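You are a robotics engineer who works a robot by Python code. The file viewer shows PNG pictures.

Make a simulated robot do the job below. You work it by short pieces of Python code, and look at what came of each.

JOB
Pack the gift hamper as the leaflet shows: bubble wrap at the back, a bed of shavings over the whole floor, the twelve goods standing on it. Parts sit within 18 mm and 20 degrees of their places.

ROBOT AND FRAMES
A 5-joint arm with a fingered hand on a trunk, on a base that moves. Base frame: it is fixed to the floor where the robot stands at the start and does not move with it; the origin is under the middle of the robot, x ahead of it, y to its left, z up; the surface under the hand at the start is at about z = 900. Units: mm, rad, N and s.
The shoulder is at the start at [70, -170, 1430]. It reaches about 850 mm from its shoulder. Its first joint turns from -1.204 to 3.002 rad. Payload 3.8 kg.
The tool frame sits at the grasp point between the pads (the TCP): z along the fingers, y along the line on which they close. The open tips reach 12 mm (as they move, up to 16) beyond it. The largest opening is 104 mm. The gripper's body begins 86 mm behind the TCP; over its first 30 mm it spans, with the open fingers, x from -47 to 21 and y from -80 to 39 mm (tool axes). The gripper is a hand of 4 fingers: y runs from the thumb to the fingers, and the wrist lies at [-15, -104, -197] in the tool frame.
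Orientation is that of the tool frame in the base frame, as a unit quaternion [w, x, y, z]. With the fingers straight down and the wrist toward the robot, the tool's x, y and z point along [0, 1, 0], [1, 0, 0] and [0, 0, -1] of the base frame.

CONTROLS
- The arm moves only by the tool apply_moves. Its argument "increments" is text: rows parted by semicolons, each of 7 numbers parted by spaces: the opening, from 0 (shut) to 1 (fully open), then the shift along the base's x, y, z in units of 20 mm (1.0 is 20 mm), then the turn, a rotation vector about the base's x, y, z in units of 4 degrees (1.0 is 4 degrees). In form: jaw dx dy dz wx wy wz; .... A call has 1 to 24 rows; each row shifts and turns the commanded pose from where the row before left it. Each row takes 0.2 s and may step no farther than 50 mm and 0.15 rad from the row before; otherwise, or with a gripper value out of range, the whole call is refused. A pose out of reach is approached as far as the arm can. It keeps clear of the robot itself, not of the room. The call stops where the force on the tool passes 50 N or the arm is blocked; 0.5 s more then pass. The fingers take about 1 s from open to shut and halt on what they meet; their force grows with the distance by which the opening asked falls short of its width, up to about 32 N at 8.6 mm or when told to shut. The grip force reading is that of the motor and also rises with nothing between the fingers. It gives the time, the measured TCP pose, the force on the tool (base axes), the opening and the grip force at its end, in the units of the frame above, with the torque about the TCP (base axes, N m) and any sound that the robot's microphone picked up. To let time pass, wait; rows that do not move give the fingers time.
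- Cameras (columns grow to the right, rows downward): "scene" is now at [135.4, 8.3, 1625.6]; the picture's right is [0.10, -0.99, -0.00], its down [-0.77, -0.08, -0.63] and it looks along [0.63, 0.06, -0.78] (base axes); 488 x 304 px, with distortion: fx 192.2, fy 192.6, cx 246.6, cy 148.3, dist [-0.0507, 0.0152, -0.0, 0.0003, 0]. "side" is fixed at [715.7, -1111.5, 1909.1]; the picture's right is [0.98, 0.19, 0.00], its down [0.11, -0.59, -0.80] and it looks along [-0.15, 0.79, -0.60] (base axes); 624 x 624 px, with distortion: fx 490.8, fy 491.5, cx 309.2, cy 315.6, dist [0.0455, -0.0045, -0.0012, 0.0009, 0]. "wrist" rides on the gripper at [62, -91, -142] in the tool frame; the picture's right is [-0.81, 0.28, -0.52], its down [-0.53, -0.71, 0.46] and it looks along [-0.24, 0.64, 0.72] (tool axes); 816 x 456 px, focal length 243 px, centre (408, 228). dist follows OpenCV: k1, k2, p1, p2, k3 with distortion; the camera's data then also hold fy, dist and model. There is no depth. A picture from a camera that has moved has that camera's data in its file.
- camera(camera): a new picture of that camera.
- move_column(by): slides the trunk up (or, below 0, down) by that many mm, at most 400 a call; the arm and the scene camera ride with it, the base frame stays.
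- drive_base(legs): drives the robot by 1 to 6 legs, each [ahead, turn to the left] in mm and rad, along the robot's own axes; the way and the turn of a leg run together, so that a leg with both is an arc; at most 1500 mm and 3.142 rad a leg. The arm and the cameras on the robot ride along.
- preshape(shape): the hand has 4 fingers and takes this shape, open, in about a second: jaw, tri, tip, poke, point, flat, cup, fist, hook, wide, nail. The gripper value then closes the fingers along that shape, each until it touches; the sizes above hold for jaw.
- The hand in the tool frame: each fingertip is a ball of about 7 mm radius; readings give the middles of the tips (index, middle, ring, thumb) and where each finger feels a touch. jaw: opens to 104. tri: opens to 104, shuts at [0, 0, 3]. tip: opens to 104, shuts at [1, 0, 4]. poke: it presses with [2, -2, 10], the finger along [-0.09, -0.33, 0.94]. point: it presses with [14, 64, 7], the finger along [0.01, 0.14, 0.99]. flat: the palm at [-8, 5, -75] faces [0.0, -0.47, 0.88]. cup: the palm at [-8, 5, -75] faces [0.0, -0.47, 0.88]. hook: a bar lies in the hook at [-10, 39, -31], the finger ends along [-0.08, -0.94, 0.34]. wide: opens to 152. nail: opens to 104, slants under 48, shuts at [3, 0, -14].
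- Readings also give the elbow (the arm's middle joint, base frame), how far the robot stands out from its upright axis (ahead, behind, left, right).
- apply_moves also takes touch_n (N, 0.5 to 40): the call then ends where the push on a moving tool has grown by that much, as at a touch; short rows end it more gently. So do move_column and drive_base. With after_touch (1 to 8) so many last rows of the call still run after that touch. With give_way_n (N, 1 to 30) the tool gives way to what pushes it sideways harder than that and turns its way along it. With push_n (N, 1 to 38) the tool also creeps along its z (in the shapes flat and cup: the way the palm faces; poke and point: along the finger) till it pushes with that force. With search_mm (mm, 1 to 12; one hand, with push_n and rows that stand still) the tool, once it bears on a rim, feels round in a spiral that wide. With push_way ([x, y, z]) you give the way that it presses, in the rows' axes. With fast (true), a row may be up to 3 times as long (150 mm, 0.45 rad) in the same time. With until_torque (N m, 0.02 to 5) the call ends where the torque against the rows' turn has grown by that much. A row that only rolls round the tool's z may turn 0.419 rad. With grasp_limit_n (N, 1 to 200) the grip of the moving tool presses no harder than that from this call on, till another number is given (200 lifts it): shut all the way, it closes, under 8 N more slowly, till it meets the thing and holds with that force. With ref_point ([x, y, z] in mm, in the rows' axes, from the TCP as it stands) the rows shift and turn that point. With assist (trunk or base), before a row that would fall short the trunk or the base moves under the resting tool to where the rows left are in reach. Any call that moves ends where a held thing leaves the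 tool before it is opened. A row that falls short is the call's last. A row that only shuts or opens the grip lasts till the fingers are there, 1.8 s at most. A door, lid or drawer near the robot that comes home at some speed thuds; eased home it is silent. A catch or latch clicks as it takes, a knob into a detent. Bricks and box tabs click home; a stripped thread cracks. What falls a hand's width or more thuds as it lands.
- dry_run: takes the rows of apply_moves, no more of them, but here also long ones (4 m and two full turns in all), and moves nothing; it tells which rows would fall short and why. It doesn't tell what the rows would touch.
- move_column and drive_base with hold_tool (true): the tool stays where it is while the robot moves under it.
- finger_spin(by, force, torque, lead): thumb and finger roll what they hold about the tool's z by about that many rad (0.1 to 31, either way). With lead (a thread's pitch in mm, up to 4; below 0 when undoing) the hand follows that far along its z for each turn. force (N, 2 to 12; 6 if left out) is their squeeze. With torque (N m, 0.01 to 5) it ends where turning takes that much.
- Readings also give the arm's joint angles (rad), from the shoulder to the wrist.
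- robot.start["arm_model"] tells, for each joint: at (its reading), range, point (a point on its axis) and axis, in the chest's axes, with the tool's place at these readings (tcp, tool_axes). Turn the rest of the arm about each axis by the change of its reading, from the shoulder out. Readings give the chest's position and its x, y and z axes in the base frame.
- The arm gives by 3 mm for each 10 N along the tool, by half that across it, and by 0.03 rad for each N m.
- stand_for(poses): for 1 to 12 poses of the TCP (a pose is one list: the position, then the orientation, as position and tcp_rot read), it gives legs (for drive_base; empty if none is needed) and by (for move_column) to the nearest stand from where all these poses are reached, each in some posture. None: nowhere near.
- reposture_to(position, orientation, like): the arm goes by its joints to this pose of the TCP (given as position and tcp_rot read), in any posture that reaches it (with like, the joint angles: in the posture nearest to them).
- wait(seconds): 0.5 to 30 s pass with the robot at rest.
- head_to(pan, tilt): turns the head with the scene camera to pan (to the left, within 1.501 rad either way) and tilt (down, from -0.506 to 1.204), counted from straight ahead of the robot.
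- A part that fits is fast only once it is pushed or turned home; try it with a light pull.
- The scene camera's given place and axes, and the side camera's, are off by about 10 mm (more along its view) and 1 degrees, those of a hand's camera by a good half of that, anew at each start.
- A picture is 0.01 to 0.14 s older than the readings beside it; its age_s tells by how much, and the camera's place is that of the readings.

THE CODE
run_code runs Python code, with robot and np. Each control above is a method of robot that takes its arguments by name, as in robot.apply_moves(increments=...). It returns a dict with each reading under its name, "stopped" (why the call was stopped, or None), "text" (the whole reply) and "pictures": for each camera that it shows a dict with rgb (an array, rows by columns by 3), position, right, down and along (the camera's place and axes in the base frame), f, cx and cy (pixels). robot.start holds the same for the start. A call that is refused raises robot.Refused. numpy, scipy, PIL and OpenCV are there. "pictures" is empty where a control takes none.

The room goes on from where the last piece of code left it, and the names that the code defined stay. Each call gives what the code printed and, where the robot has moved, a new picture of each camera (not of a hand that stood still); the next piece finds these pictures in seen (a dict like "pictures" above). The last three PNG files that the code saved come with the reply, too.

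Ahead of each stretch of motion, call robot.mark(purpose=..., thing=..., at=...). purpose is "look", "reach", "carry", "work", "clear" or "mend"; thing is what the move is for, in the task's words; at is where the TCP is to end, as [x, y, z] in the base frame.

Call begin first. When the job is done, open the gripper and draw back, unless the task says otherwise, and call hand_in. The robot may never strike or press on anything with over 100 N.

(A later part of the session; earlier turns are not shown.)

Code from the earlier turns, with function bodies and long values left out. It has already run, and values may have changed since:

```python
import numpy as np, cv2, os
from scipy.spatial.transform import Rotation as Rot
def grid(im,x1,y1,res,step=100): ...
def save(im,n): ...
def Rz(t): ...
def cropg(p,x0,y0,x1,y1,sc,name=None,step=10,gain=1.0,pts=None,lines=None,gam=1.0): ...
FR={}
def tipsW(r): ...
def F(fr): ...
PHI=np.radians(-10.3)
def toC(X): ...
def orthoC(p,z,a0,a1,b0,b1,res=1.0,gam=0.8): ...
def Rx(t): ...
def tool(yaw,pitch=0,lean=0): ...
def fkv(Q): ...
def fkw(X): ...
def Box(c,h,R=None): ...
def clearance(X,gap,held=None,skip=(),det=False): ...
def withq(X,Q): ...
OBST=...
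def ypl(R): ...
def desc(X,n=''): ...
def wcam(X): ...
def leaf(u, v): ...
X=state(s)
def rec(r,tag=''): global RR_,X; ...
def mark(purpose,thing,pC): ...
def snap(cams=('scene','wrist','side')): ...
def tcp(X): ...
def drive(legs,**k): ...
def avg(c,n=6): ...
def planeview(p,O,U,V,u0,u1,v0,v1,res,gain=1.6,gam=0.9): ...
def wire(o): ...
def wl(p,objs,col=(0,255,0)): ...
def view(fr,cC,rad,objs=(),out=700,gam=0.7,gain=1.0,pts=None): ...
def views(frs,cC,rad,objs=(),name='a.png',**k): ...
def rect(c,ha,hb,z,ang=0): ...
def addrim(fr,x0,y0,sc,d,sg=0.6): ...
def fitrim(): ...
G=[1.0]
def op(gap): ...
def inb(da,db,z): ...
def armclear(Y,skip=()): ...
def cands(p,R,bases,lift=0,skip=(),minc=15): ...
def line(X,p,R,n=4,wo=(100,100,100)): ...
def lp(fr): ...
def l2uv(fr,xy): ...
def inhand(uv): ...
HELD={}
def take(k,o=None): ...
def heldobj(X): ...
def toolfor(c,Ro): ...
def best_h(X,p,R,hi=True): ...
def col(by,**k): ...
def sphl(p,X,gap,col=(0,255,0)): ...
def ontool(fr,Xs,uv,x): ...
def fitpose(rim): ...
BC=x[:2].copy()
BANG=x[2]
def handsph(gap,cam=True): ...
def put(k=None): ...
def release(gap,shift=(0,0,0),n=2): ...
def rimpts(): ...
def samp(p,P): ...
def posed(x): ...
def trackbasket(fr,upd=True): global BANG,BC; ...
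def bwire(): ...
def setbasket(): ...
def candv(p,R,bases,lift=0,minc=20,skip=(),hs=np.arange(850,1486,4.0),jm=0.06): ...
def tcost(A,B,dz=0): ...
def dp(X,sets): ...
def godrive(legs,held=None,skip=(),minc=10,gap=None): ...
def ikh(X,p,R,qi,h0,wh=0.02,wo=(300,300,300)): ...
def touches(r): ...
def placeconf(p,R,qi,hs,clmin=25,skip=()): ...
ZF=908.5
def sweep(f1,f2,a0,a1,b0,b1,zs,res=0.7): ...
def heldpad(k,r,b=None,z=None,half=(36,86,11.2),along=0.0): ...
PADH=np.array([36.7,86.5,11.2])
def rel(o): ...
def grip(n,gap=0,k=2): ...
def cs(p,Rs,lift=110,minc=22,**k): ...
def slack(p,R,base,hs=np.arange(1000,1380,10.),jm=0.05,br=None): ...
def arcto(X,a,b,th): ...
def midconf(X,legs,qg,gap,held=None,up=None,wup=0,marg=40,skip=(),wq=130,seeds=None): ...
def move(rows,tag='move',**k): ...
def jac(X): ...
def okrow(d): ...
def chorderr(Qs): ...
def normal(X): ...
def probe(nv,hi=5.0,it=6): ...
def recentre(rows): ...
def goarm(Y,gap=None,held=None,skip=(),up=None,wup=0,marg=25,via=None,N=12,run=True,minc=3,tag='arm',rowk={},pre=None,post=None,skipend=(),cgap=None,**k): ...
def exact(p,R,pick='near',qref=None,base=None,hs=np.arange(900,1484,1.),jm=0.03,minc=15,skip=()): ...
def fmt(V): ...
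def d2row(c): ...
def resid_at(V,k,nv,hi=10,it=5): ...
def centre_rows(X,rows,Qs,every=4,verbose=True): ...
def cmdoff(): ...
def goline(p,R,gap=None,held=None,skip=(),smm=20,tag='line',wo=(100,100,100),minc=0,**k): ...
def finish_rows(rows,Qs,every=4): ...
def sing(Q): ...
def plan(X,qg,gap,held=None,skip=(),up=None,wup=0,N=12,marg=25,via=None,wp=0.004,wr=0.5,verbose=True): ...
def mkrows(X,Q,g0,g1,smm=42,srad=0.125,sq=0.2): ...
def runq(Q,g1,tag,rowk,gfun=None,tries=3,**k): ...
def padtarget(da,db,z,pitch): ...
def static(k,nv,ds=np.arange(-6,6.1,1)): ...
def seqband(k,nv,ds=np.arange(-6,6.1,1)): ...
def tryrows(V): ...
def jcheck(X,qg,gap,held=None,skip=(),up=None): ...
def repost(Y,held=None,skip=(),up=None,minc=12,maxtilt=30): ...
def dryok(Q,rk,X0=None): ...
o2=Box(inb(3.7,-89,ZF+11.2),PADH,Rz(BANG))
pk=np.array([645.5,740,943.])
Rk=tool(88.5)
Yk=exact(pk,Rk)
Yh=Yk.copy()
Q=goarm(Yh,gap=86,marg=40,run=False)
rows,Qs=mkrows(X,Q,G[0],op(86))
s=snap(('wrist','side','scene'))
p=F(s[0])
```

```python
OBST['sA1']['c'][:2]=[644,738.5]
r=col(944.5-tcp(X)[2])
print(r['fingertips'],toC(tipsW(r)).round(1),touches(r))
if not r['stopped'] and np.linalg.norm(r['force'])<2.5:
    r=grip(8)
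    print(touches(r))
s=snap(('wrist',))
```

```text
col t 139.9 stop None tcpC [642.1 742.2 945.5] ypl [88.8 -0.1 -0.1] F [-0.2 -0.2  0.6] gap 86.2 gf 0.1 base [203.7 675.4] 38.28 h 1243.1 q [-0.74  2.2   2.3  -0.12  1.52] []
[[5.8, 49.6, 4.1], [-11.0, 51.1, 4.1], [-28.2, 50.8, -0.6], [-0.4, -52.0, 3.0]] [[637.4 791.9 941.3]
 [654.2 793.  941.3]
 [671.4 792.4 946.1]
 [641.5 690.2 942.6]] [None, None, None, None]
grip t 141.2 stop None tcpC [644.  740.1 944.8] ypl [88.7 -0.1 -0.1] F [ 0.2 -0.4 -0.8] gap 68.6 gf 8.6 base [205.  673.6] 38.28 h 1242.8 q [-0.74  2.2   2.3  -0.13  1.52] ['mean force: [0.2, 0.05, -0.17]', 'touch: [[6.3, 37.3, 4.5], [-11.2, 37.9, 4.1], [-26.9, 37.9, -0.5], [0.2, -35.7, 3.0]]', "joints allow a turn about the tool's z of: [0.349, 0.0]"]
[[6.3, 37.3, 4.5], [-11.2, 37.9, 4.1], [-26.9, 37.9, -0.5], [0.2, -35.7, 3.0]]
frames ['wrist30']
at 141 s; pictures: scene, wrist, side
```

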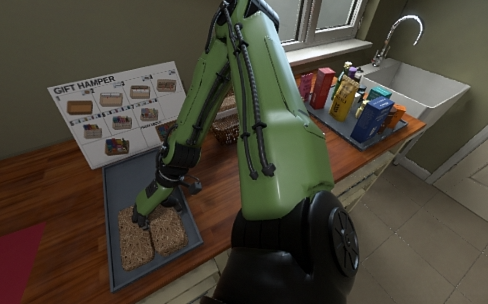

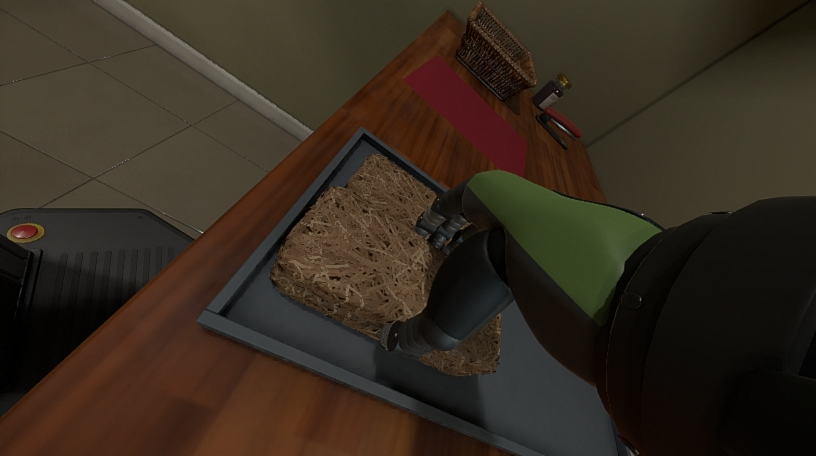

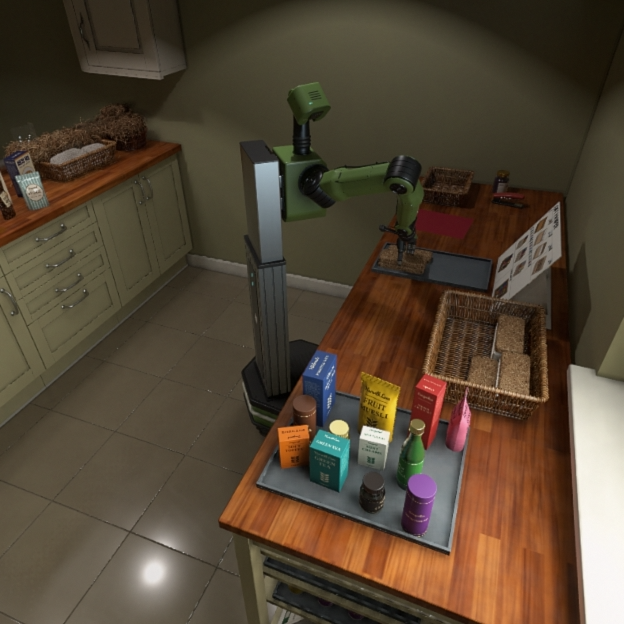

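```python
o=heldpad('sA1',RR_,z=939.8,half=PADH,along=0.0);take('sA1',o)
p=F('wrist30');save(cropg(p,230,150,560,420,4,gam=0.7,lines=wl(p,[o])),'b.png')
pp,Rp=padtarget(-31.0,89.5,940,20)
Yp=exact(pp,Rp,minc=5);desc(Yp,'place')
print(clearance(Yp[None],69,HELD['S'],(),True)[:6]);print(clearance(Yp[None],79,None,(),True)[:6]);print(rel(heldobj(Yp)))
Y0=X.copy();Y0[3]=Yp[3]+105
jcheck(Y0,Yp[4:],69,HELD['S'],(),HELD['up'])
# push
pt=inb(-14.3,89.5,936);Qp=line(Yp,pt,Rp);desc(withq(Yp,Qp[-1])[0],'push');print(clearance(withq(Yp,Qp[-1]),42,None,(),True)[:5])
```

```text
width 73.4 mid 0.9999999999999964
held sA1 [0. 1. 5.] 40
place base [205. 674.] 38.3 h 1343.0 q [-0.51  1.29  1.18 -0.17  1.63] tcp [953.2 353.4 940. ] ypl [ 0.8 20.   0. ] elbow [ 550.  315. 1246.]
[('pBL', (2, 0, 'hand6')), ('pMR', (6, 0, 'held')), ('bw2', (10, 0, 'hand6')), ('basket#L', (12, 0, 'held')), ('basket#n', (13, 0, 'hand28'))]
[('pBL', (-1, 0, 'hand6')), ('bw2', (7, 0, 'hand5')), ('basket#n', (13, 0, 'hand28')), ('counter', (15, 0, 'hand15')), ('basket#N', (19, 0, 'hand23'))]
(array([-28.4,  89.5, 935.7]), array([  0.2, -20.1,   0. ]))
 joint line: len 598.0 dev 136.0 sink 0.0 tilt 21.4 [('basket#l', (33, 47, 'held')), ('basket#L', (37, 48, 'held')), ('basket#n', (66, 49, 'hand16')), ('basket#N', (69, 49, 'hand16'))]
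push base [205. 674.] 38.3 h 1343.0 q [-0.36  1.18  1.09 -0.14  1.47] tcp [969.9 353.6 936. ] ypl [ 0.5 23.7 -0.2] elbow [ 546.  327. 1213.]
[('pBL', (-3, 0, 'hand6')), ('basket#n', (1, 0, 'hand28')), ('bw2', (4, 0, 'hand6')), ('basket#N', (6, 0, 'hand28')), ('counter', (16, 0, 'hand15'))]
at 141 s; pictures: b.png
```

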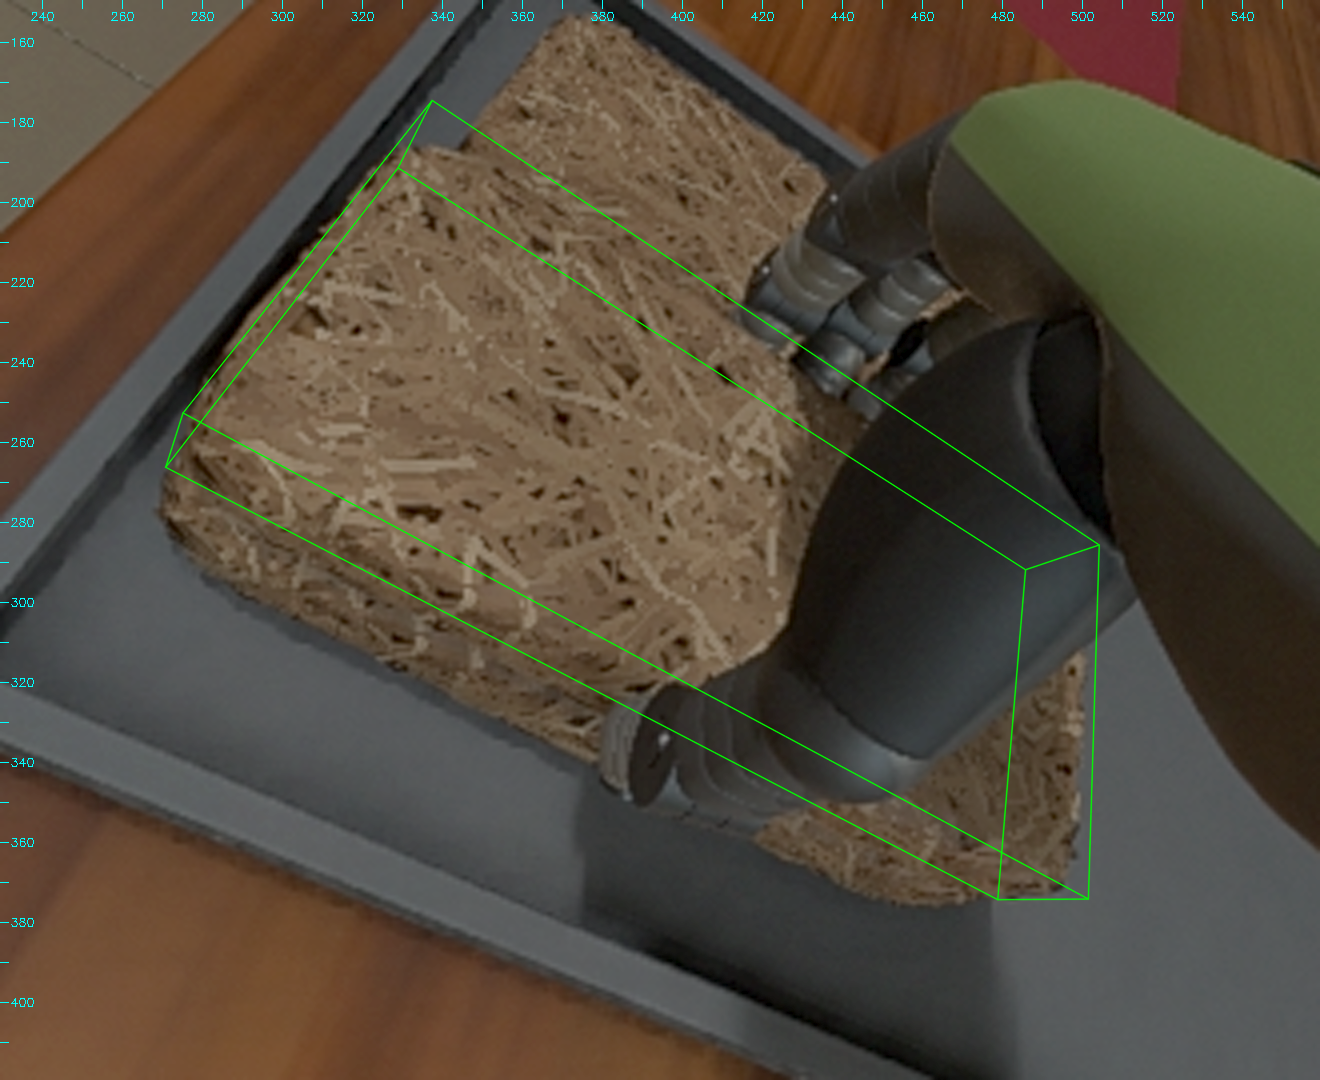

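```python
pp,Rp=padtarget(-32.0,89.5,940,18)
Yp=exact(pp,Rp,minc=5);desc(Yp,'place')
mark('carry','shavings',pp)
r=col(Yp[3]+110-X[3])
Yp=exact(pp,Rp,minc=5)
r=repost(Yp,held=HELD['S'],up=HELD['up'])
s=snap(('wrist','side'));trackbasket(s[1])
o=heldobj(X);print(rel(o))
p=F(s[0]);save(cropg(p,0,0,816,456,2,gam=0.7,lines=wl(p,[o,OBST['pMR'],OBST['pBR'],OBST['pBL']]+bwire())),'b.png')
```

```text
place base [205. 674.] 38.3 h 1331.0 q [-0.61  1.38  1.21 -0.17  1.77] tcp [952.2 353.4 940. ] ypl [ 0.8 18.   0. ] elbow [ 562.  315. 1262.]
col t 144.1 stop None tcpC [ 642.7  739.4 1141.7] ypl [88.7 -0.1 -0.1] F [-0.1 -0.  -0.4] gap 69.2 gf 8.3 base [203.2 673.4] 38.28 h 1440.5 q [-0.74  2.19  2.3  -0.13  1.52] ['touch: [[7.0, 36.7, 4.2], [-10.9, 36.5, 4.0], [-28.1, 37.4, 0.2], [0.1, -36.4, 1.9]]']
 joint line: len 576.0 dev 121.0 sink 0.0 tilt 18.3 [('basket#l', (36, 47, 'held')), ('basket#L', (41, 47, 'held')), ('basket#n', (70, 49, 'hand15')), ('basket#N', (72, 49, 'hand15'))]
repost t 146.9 stop None tcpC [ 952.9  354.1 1053. ] ypl [ 0.8 18.  -0. ] F [-1.  -0.1 -0.1] gap 68.7 gf 7.8 base [204.2 674.7] 38.28 h 1440.9 q [-0.62  1.39  1.21 -0.17  1.78] ['touch: [[6.4, 38.3, 3.7], [-11.6, 38.3, 3.8], [-28.4, 37.5, 0.1], [-0.1, -35.7, 3.1]]']
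   off by [ 0.7  0.7 -0.2] [ 0. -0. -0.  0. -0.]
frames ['wrist31', 'side31']
basket side31 [985.6 264.6] 0.73 cost 25.6
(array([ -29. ,   89.9, 1048.6]), array([  0.2, -18.2,   0.1]))
at 147 s; pictures: scene, wrist, side, b.png
```

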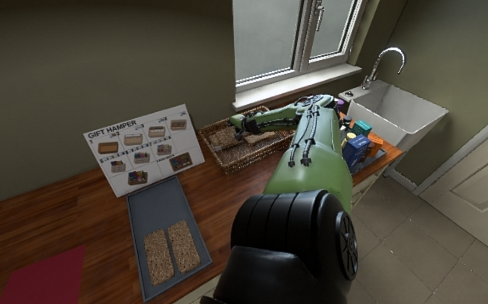

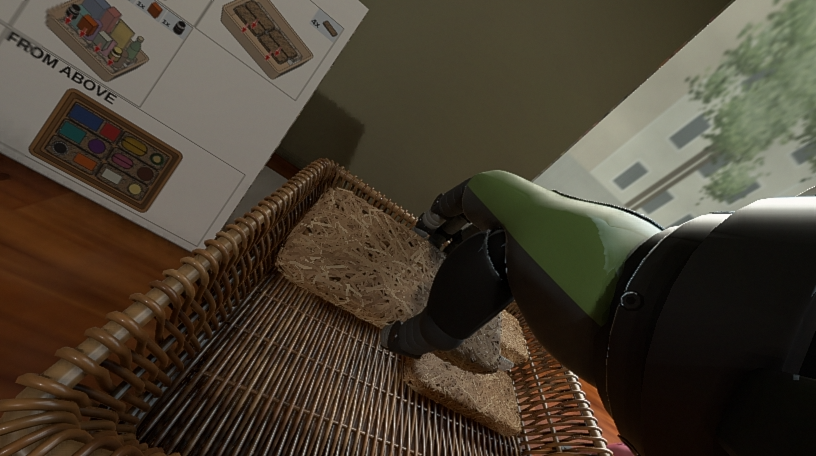

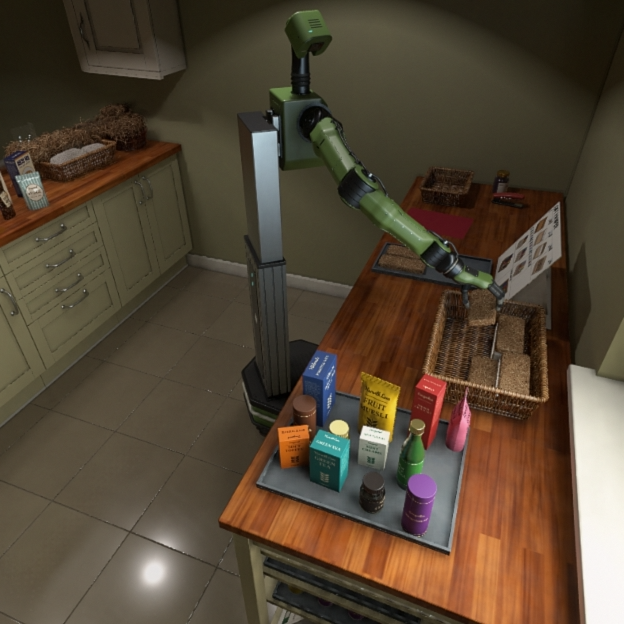

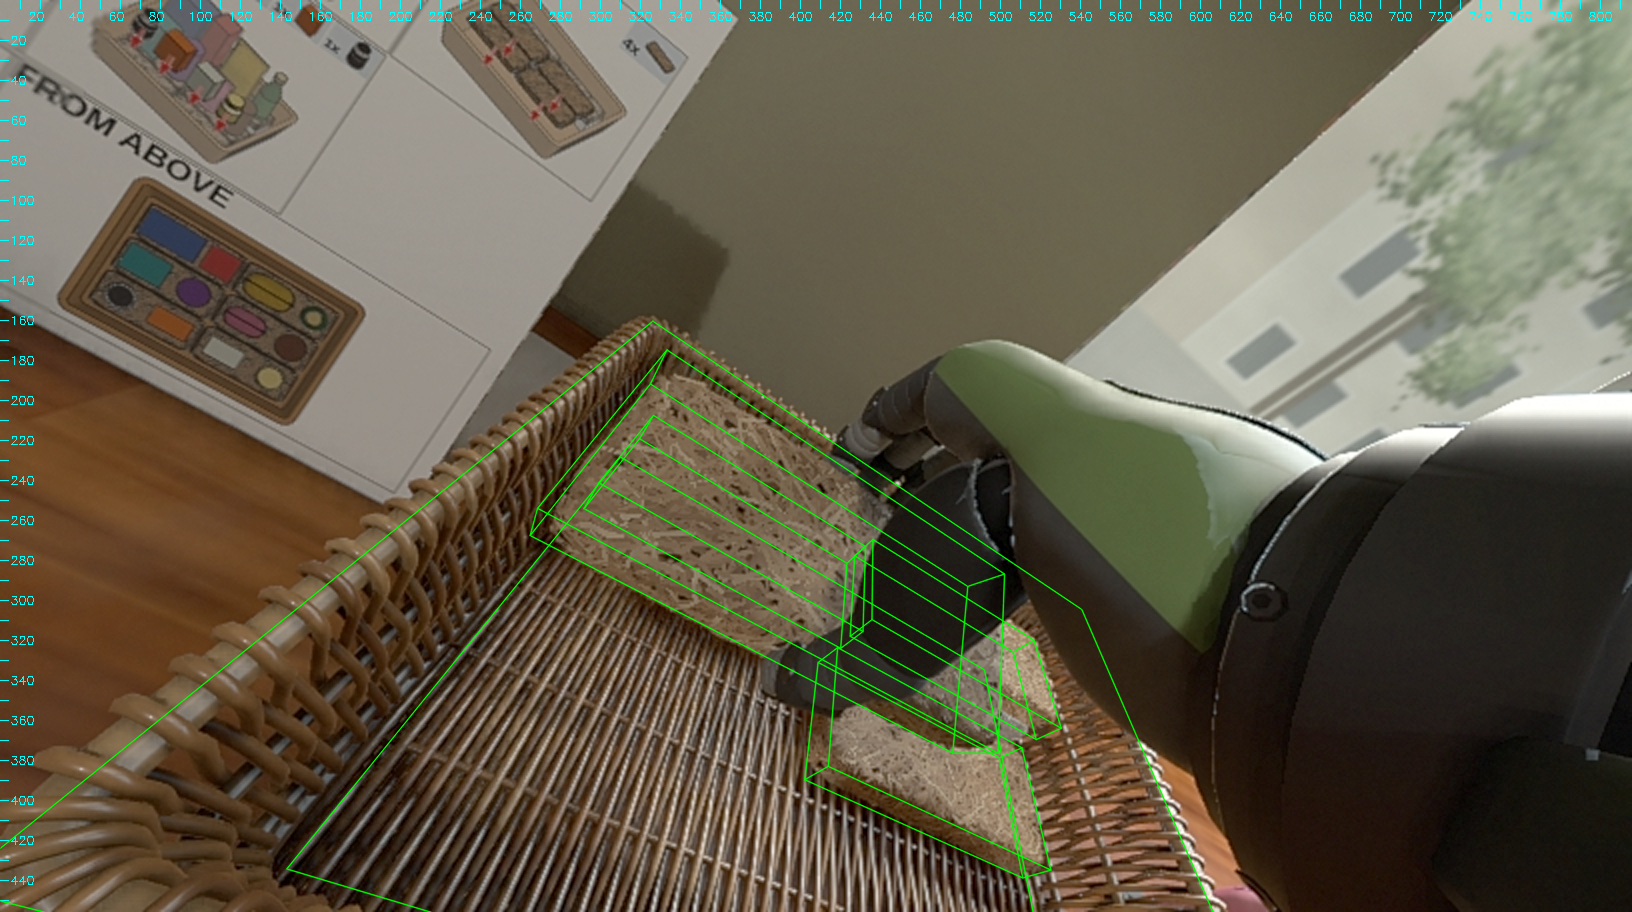

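```python
r=col(941-tcp(X)[2])
if not r['stopped'] and np.linalg.norm(r['force'])<3:
    mark('clear','shavings',tcp(X))
    r=release(80)
s=snap(('side','wrist'))
trackbasket(s[0],upd=False)
o=heldobj(X);print(rel(o))
o2=Box(np.r_[o['c'][:2]+[2,0],ZF+11.2],PADH,Rz(BANG))
p=F(s[1]);save(cropg(p,150,50,600,456,3,gam=0.7,lines=wl(p,[o2,OBST['pMR'],OBST['pBL']])),'b.png')
```

```text
col t 148.7 stop None tcpC [954.  353.8 940.3] ypl [ 0.9 18.  -0.1] F [-0.2 -1.   2.6] gap 68.7 gf 8.4 base [203.9 674. ] 38.28 h 1325.8 q [-0.62  1.4   1.21 -0.17  1.78] ['touch: [[5.9, 38.1, 4.1], [-10.8, 37.9, 4.4], [-27.9, 38.1, -0.5], [0.7, -35.7, 2.4]]']
open t 149.8 stop None tcpC [953.3 353.8 939.6] ypl [ 0.9 18.   0.1] F [-0.5  0.7  0.6] gap 79.2 gf 0.0 base [204.3 673.6] 38.28 h 1326.7 q [-0.62  1.4   1.21 -0.17  1.78] ['mean force: [-0.13, -0.03, 1.05]', "joints allow a turn about the tool's z of: [0.0, -0.175]"]
frames ['side32', 'wrist32']
basket side32 [985.6 264.6] 0.72 cost 27.6
(array([-28.7,  89.6, 935.2]), array([  0.3, -18.1,   0.2]))
at 150 s; pictures: scene, wrist, side, b.png
```

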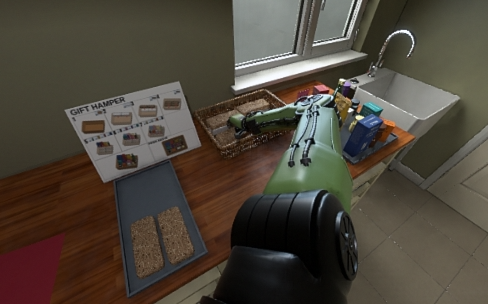

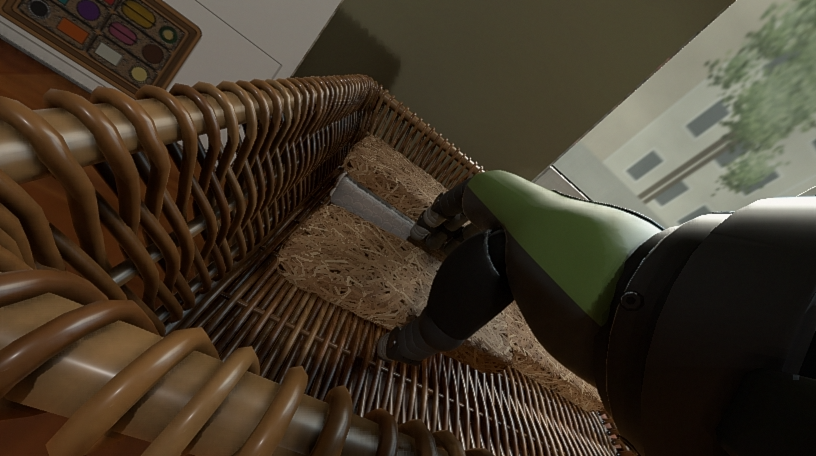

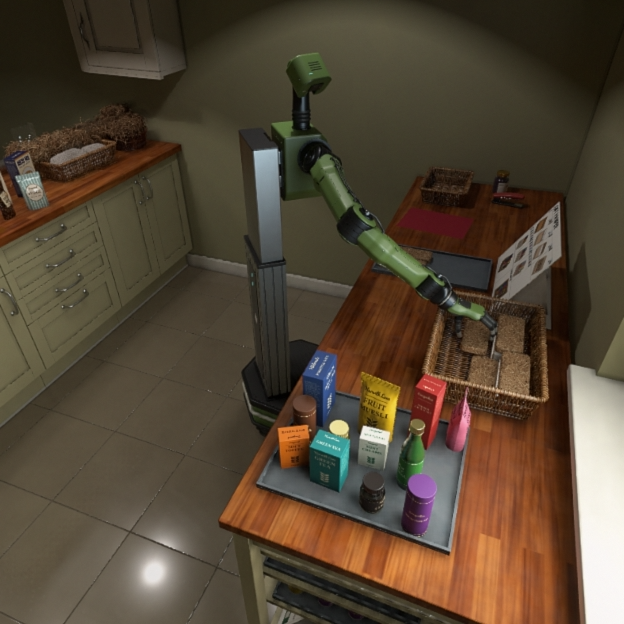

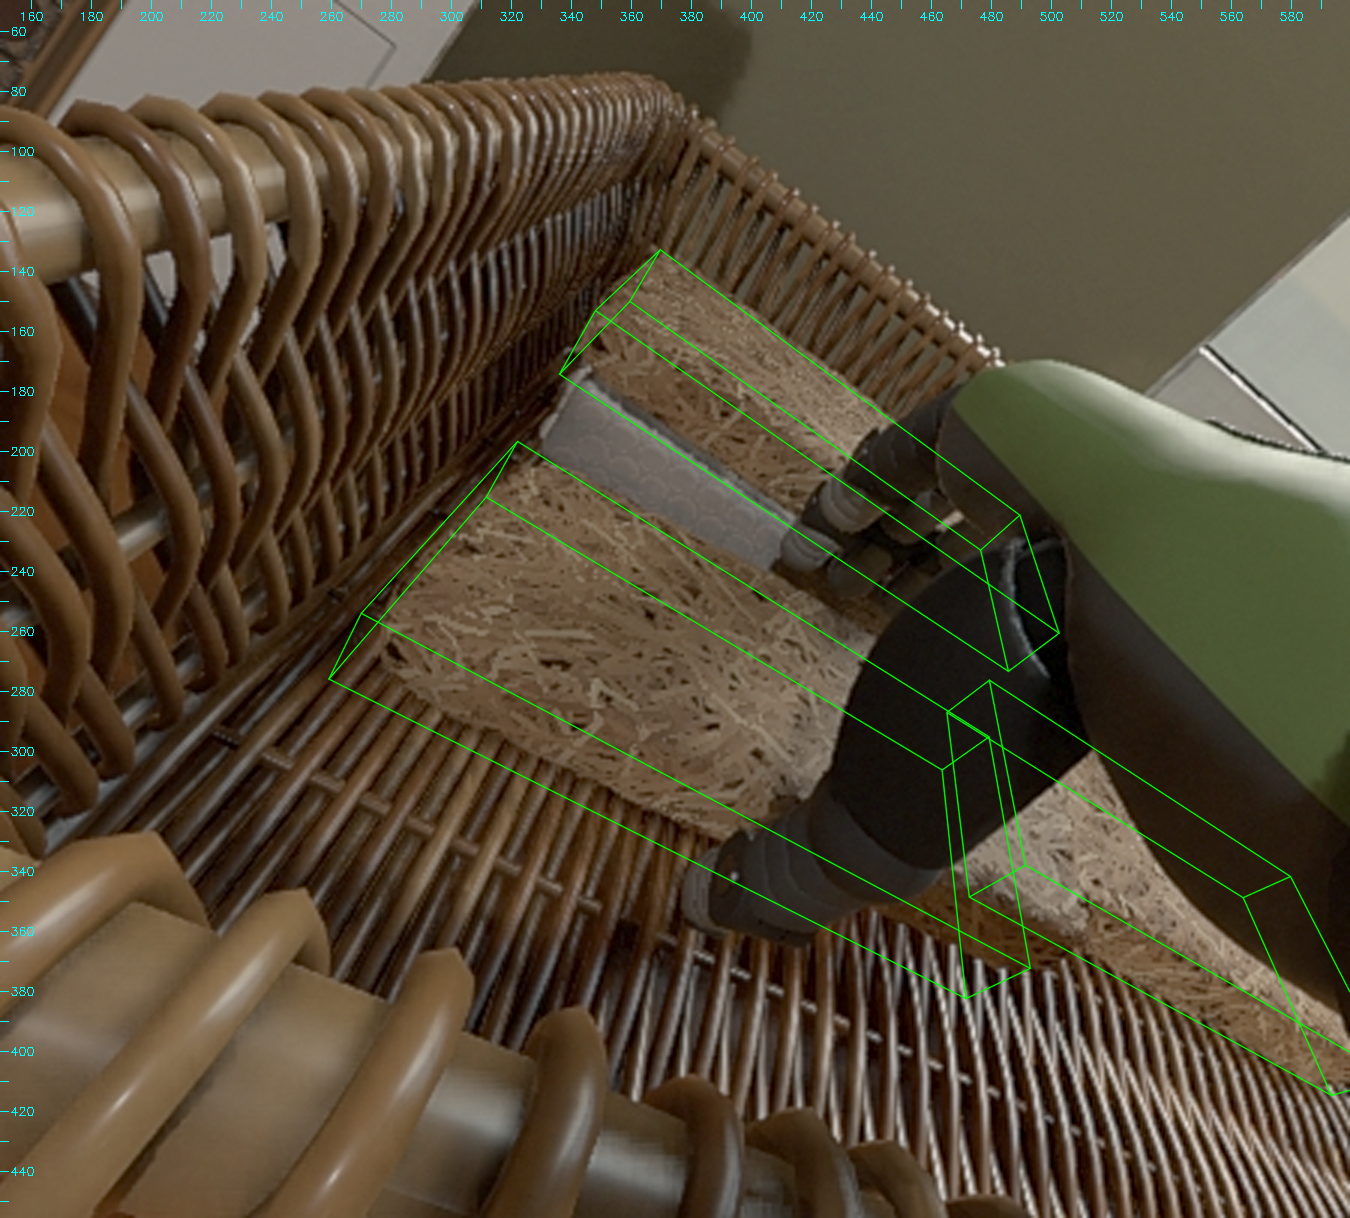

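```python
FR['w32a']=('wrist',avg('wrist'));FR['s32a']=('side',avg('side'))
o2=Box(inb(-22,89,ZF+11.2),PADH,Rz(BANG))
p=F('w32a');a=cropg(p,400,290,620,430,6,gam=0.55);b=cropg(p,400,290,620,430,6,gam=0.55,lines=wl(p,[o2,OBST['pMR']]));save(np.vstack([a,b]),'b.png')
a=view('s32a',inb(0,0,930),130,[]);b=view('s32a',inb(0,0,930),130,[o2,OBST['pMR']]);save(np.hstack([a,b]),'a.png')
```

```text
s32a crop 440 312 8
s32a crop 440 312 8
at 150 s; pictures: b.png, a.png
```

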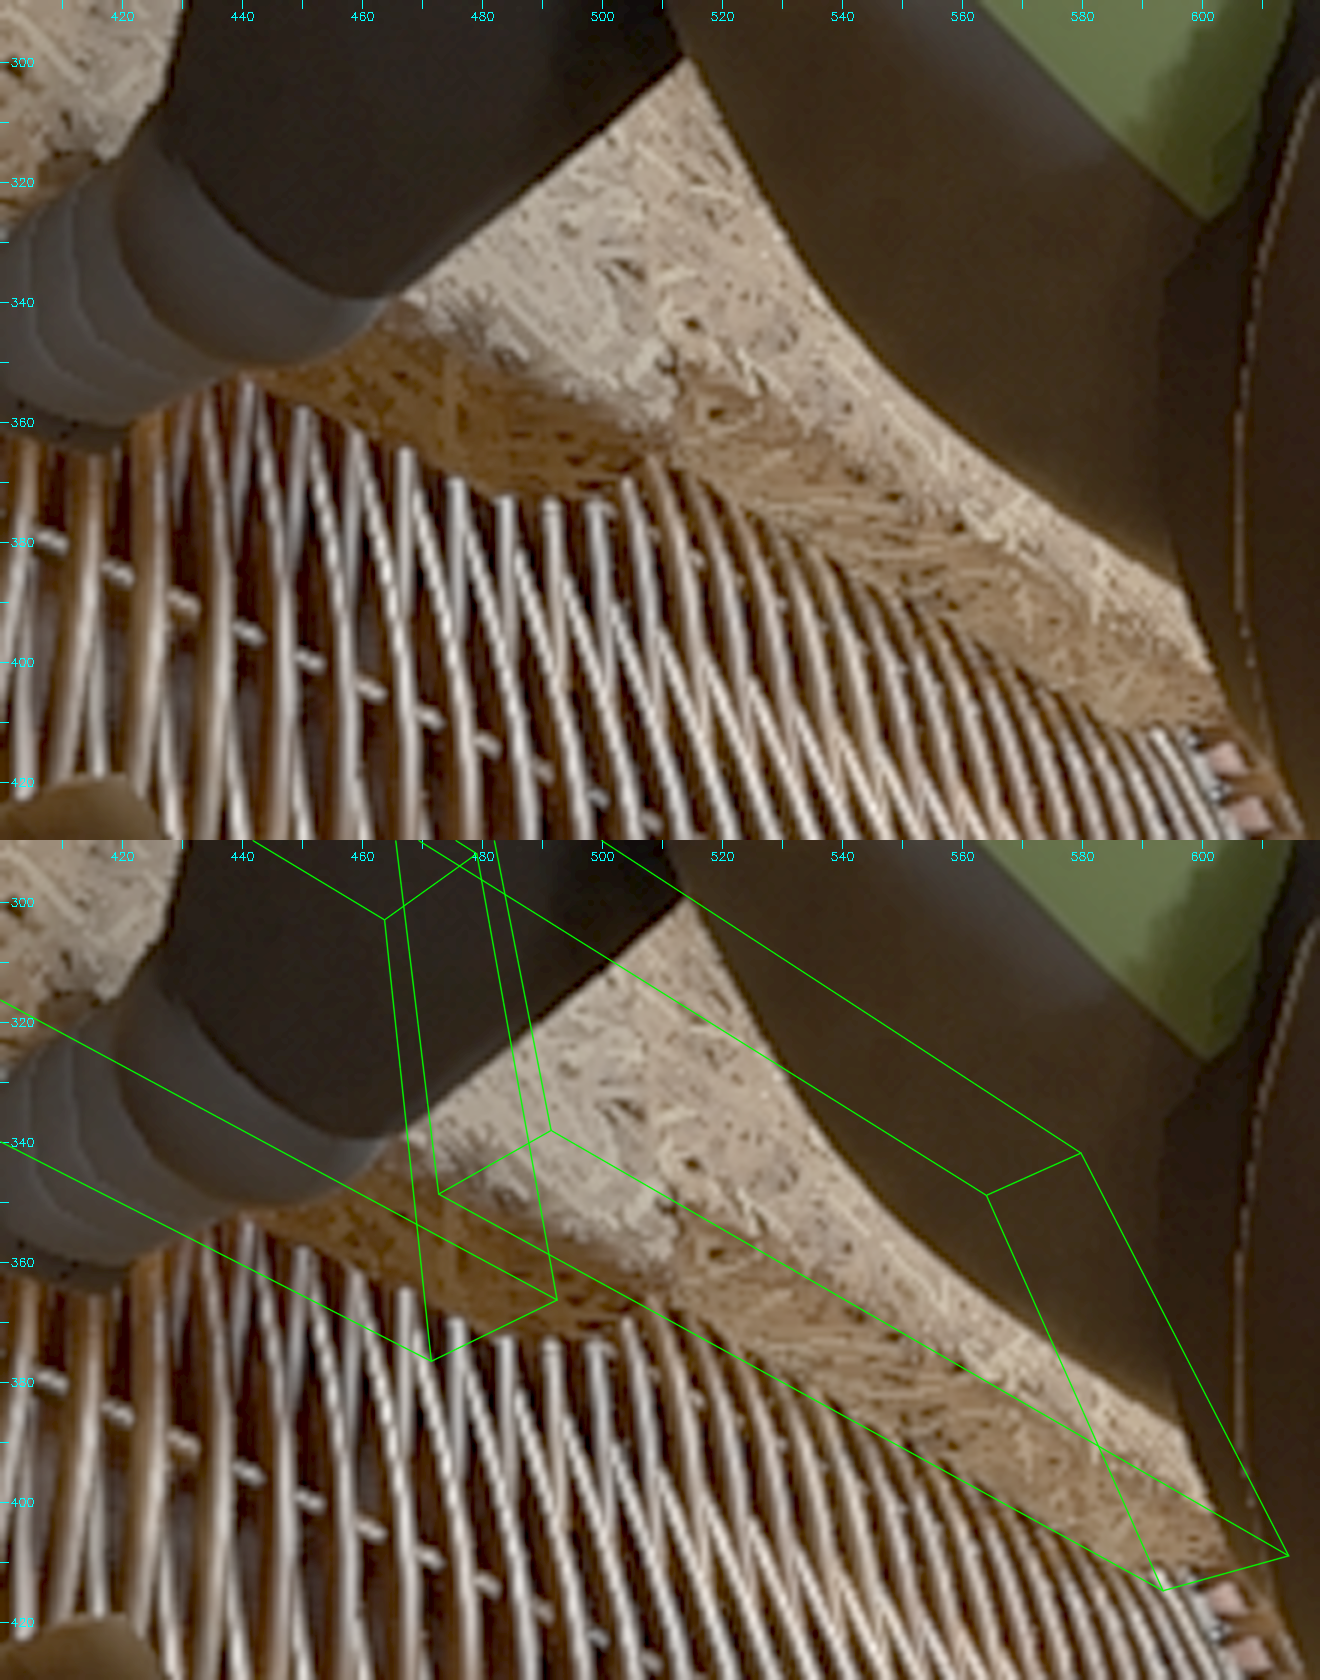

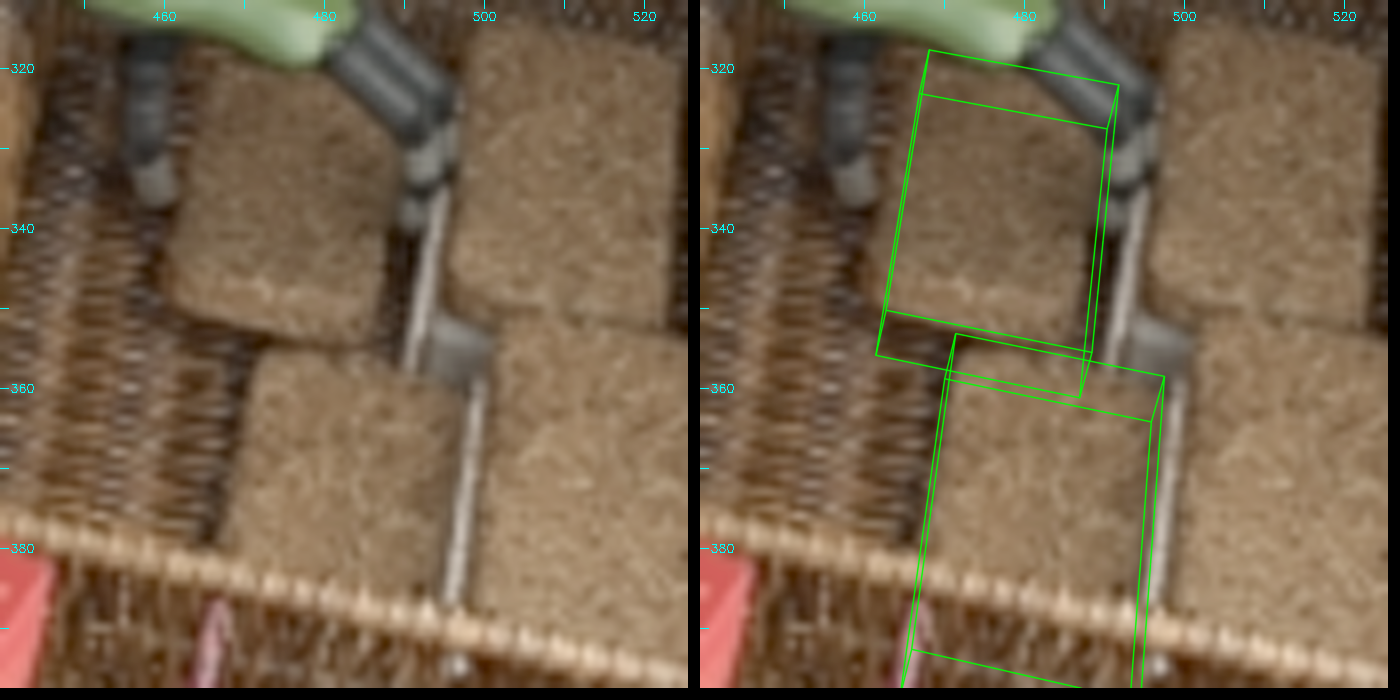

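```python
def tilted(da,db,tilt,yaw=0):
    R=Rz(BANG+np.radians(yaw))@Rx(-np.radians(tilt));z=ZF+86.5*np.sin(np.radians(tilt))+11.2*np.cos(np.radians(tilt))
    return Box(inb(da,db,z),PADH,R)
o2=tilted(-27,90.5,7.4)
p=F('w32a');save(cropg(p,240,170,560,400,5,gam=0.55,lines=wl(p,[o2])+wl(p,[OBST['pMR']],(255,0,255))+wl(p,[rect(BC,120,183,ZF,BANG)],(0,255,255))),'b.png')
a=view('s32a',inb(0,0,930),130,[]);b=view('s32a',inb(0,0,930),130,[o2]);save(np.hstack([a,b]),'a.png')
p=F('wrist28');save(np.vstack([cropg(p,200,230,440,430,4,gam=0.6),cropg(p,200,230,440,430,4,gam=0.6,lines=wl(p,[OBST['pMR']])+wl(p,[rect(BC,120,183,ZF,BANG)],(0,255,255)))]),'c.png')
```

```text
s32a crop 440 312 8
s32a crop 440 312 8
at 150 s; pictures: b.png, a.png, c.png
```

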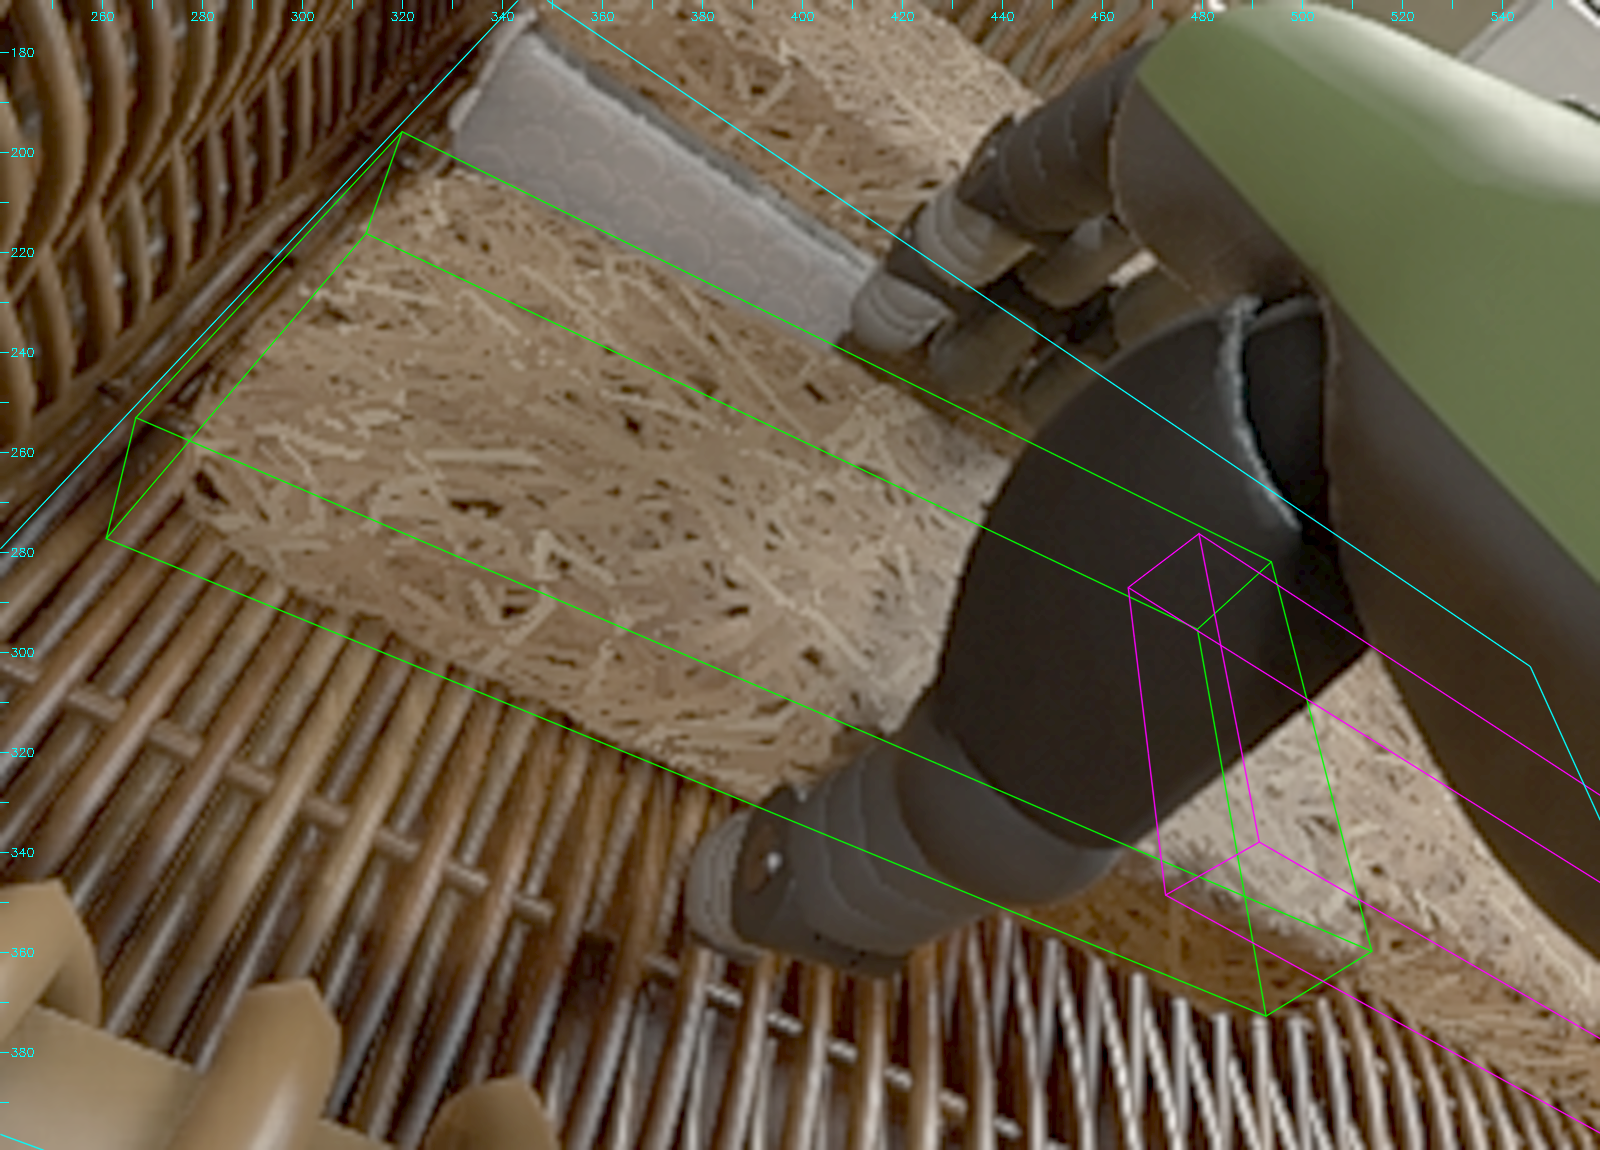

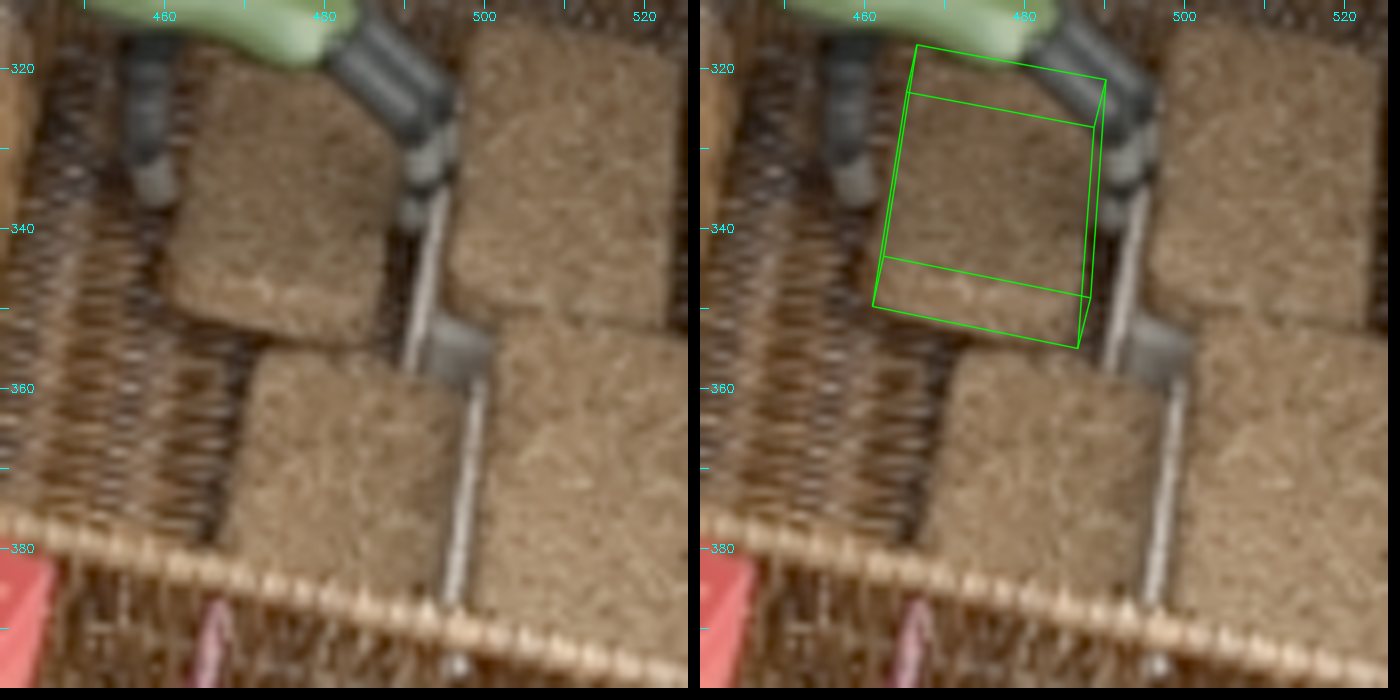

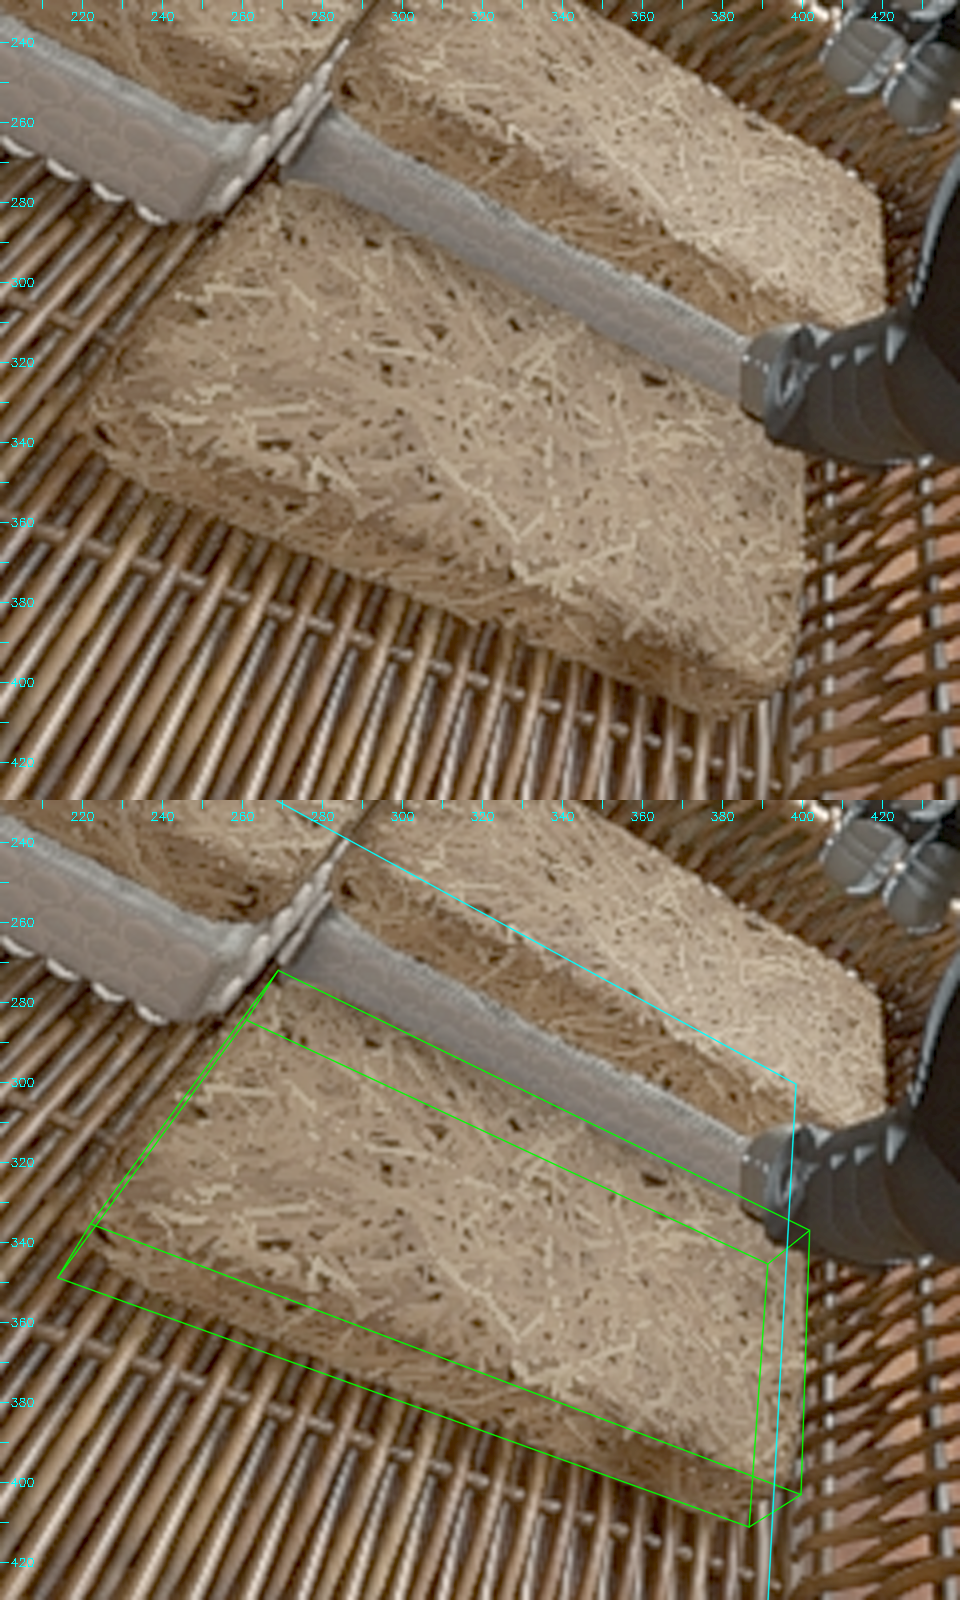

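```python
HELD.clear()
p0,R0,_=fkw(X);p0=p0[0];R0=R0[0]
pA=p0+Rz(BANG)@np.array([3,0,3.5]);pB=pA+Rz(BANG)@np.array([6.5,8.5,-1])
QA=line(X,pA,R0,n=2);XA=withq(X,QA[-1])[0];QB=line(XA,pB,R0,n=5);desc(XA,'A');desc(withq(X,QB[-1])[0],'B')
print(clearance(withq(X,QB[-1]),54,None,(),True)[:5])
Qs=np.vstack([QA,QB[1:]]);p_,R_,_=fkv(Qs);Rb=Rz(X[2]+PHI)
dp_=np.diff(p_,axis=0)@Rb.T/20;dw_=Rot.from_matrix(R_[1:]@R_[:-1].transpose(0,2,1)).as_rotvec()@Rb.T/np.radians(4)
gs=[73,68,65,62,59,56,53]
rows=[' '.join(['%.4f'%op(g)]+['%.4f'%v for v in np.r_[a,b]]) for g,a,b in zip(gs,dp_,dw_)]
rows=finish_rows(rows,Qs)
mark('mend','shavings',pB)
r=move(rows,'oblique');G[0]=op(53)
print((toC(tipsW(r))-np.r_[BC,0]).round(1))
FR['w33']=('wrist',avg('wrist',3));FR['s33']=('side',avg('side',4));trackbasket('s33',upd=False)
o2=Box(inb(-13,93,ZF+11.2),PADH,Rz(BANG))
p=F('w33');save(cropg(p,240,150,560,400,4,gam=0.55,lines=wl(p,[o2])+wl(p,[OBST['pMR']],(255,0,255))+wl(p,[rect(BC,120,183,ZF,BANG)],(0,255,255))),'b.png')
a=view('s33',inb(0,0,930),130,[]);b=view('s33',inb(0,0,930),130,[o2]);save(np.hstack([a,b]),'a.png')
```

```text
A base [204. 674.] 38.3 h 1327.0 q [-0.62  1.4   1.2  -0.16  1.78] tcp [956.3 353.8 943.1] ypl [ 0.9 18.3  0.1] elbow [ 564.  316. 1262.]
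B base [204. 674.] 38.3 h 1327.0 q [-0.53  1.34  1.2  -0.18  1.69] tcp [962.7 362.4 942.1] ypl [ 1.  20.7  0.3] elbow [ 557.  316. 1244.]
[('pBL', (-3, 0, 'hand6')), ('bw2', (8, 0, 'hand5')), ('basket#n', (14, 0, 'hand28')), ('basket#N', (19, 0, 'hand28')), ('counter', (21, 0, 'hand15'))]
 cmdoff [-0.1 -0.5  0.7] corr [-0.6  0.3 -0.3] [ 0. -2.  0.] [(0, 0.5, 3.2), (3, 0.7, 3.4), (6, 0.7, 3.8)]
oblique t 151.9 stop stopped in row 7: the held thing left the tool; the commanded pose is now the measured one tcpC [960.9 362.3 943.3] ypl [ 1.  20.5 -0. ] F [0.1 0.9 0.4] gap 51.6 gf 0.1 base [202.6 674.2] 38.28 h 1326.7 q [-0.54  1.35  1.21 -0.19  1.7 ] ["joints allow a turn about the tool's z of: [0.0, -0.175]", 'stopped in row 7: the held thing left the tool; the commanded pose is now the measured one']
[[  8.5 103.9 951.3]
 [  8.8  87.  951.4]
 [  8.3  70.5 954.9]
 [-55.6  97.  929.1]]
basket s33 [985.5 264.7] 0.75 cost 27.7
s33 crop 440 312 8
s33 crop 440 312 8
at 152 s; pictures: scene, wrist, side, b.png, a.png
```

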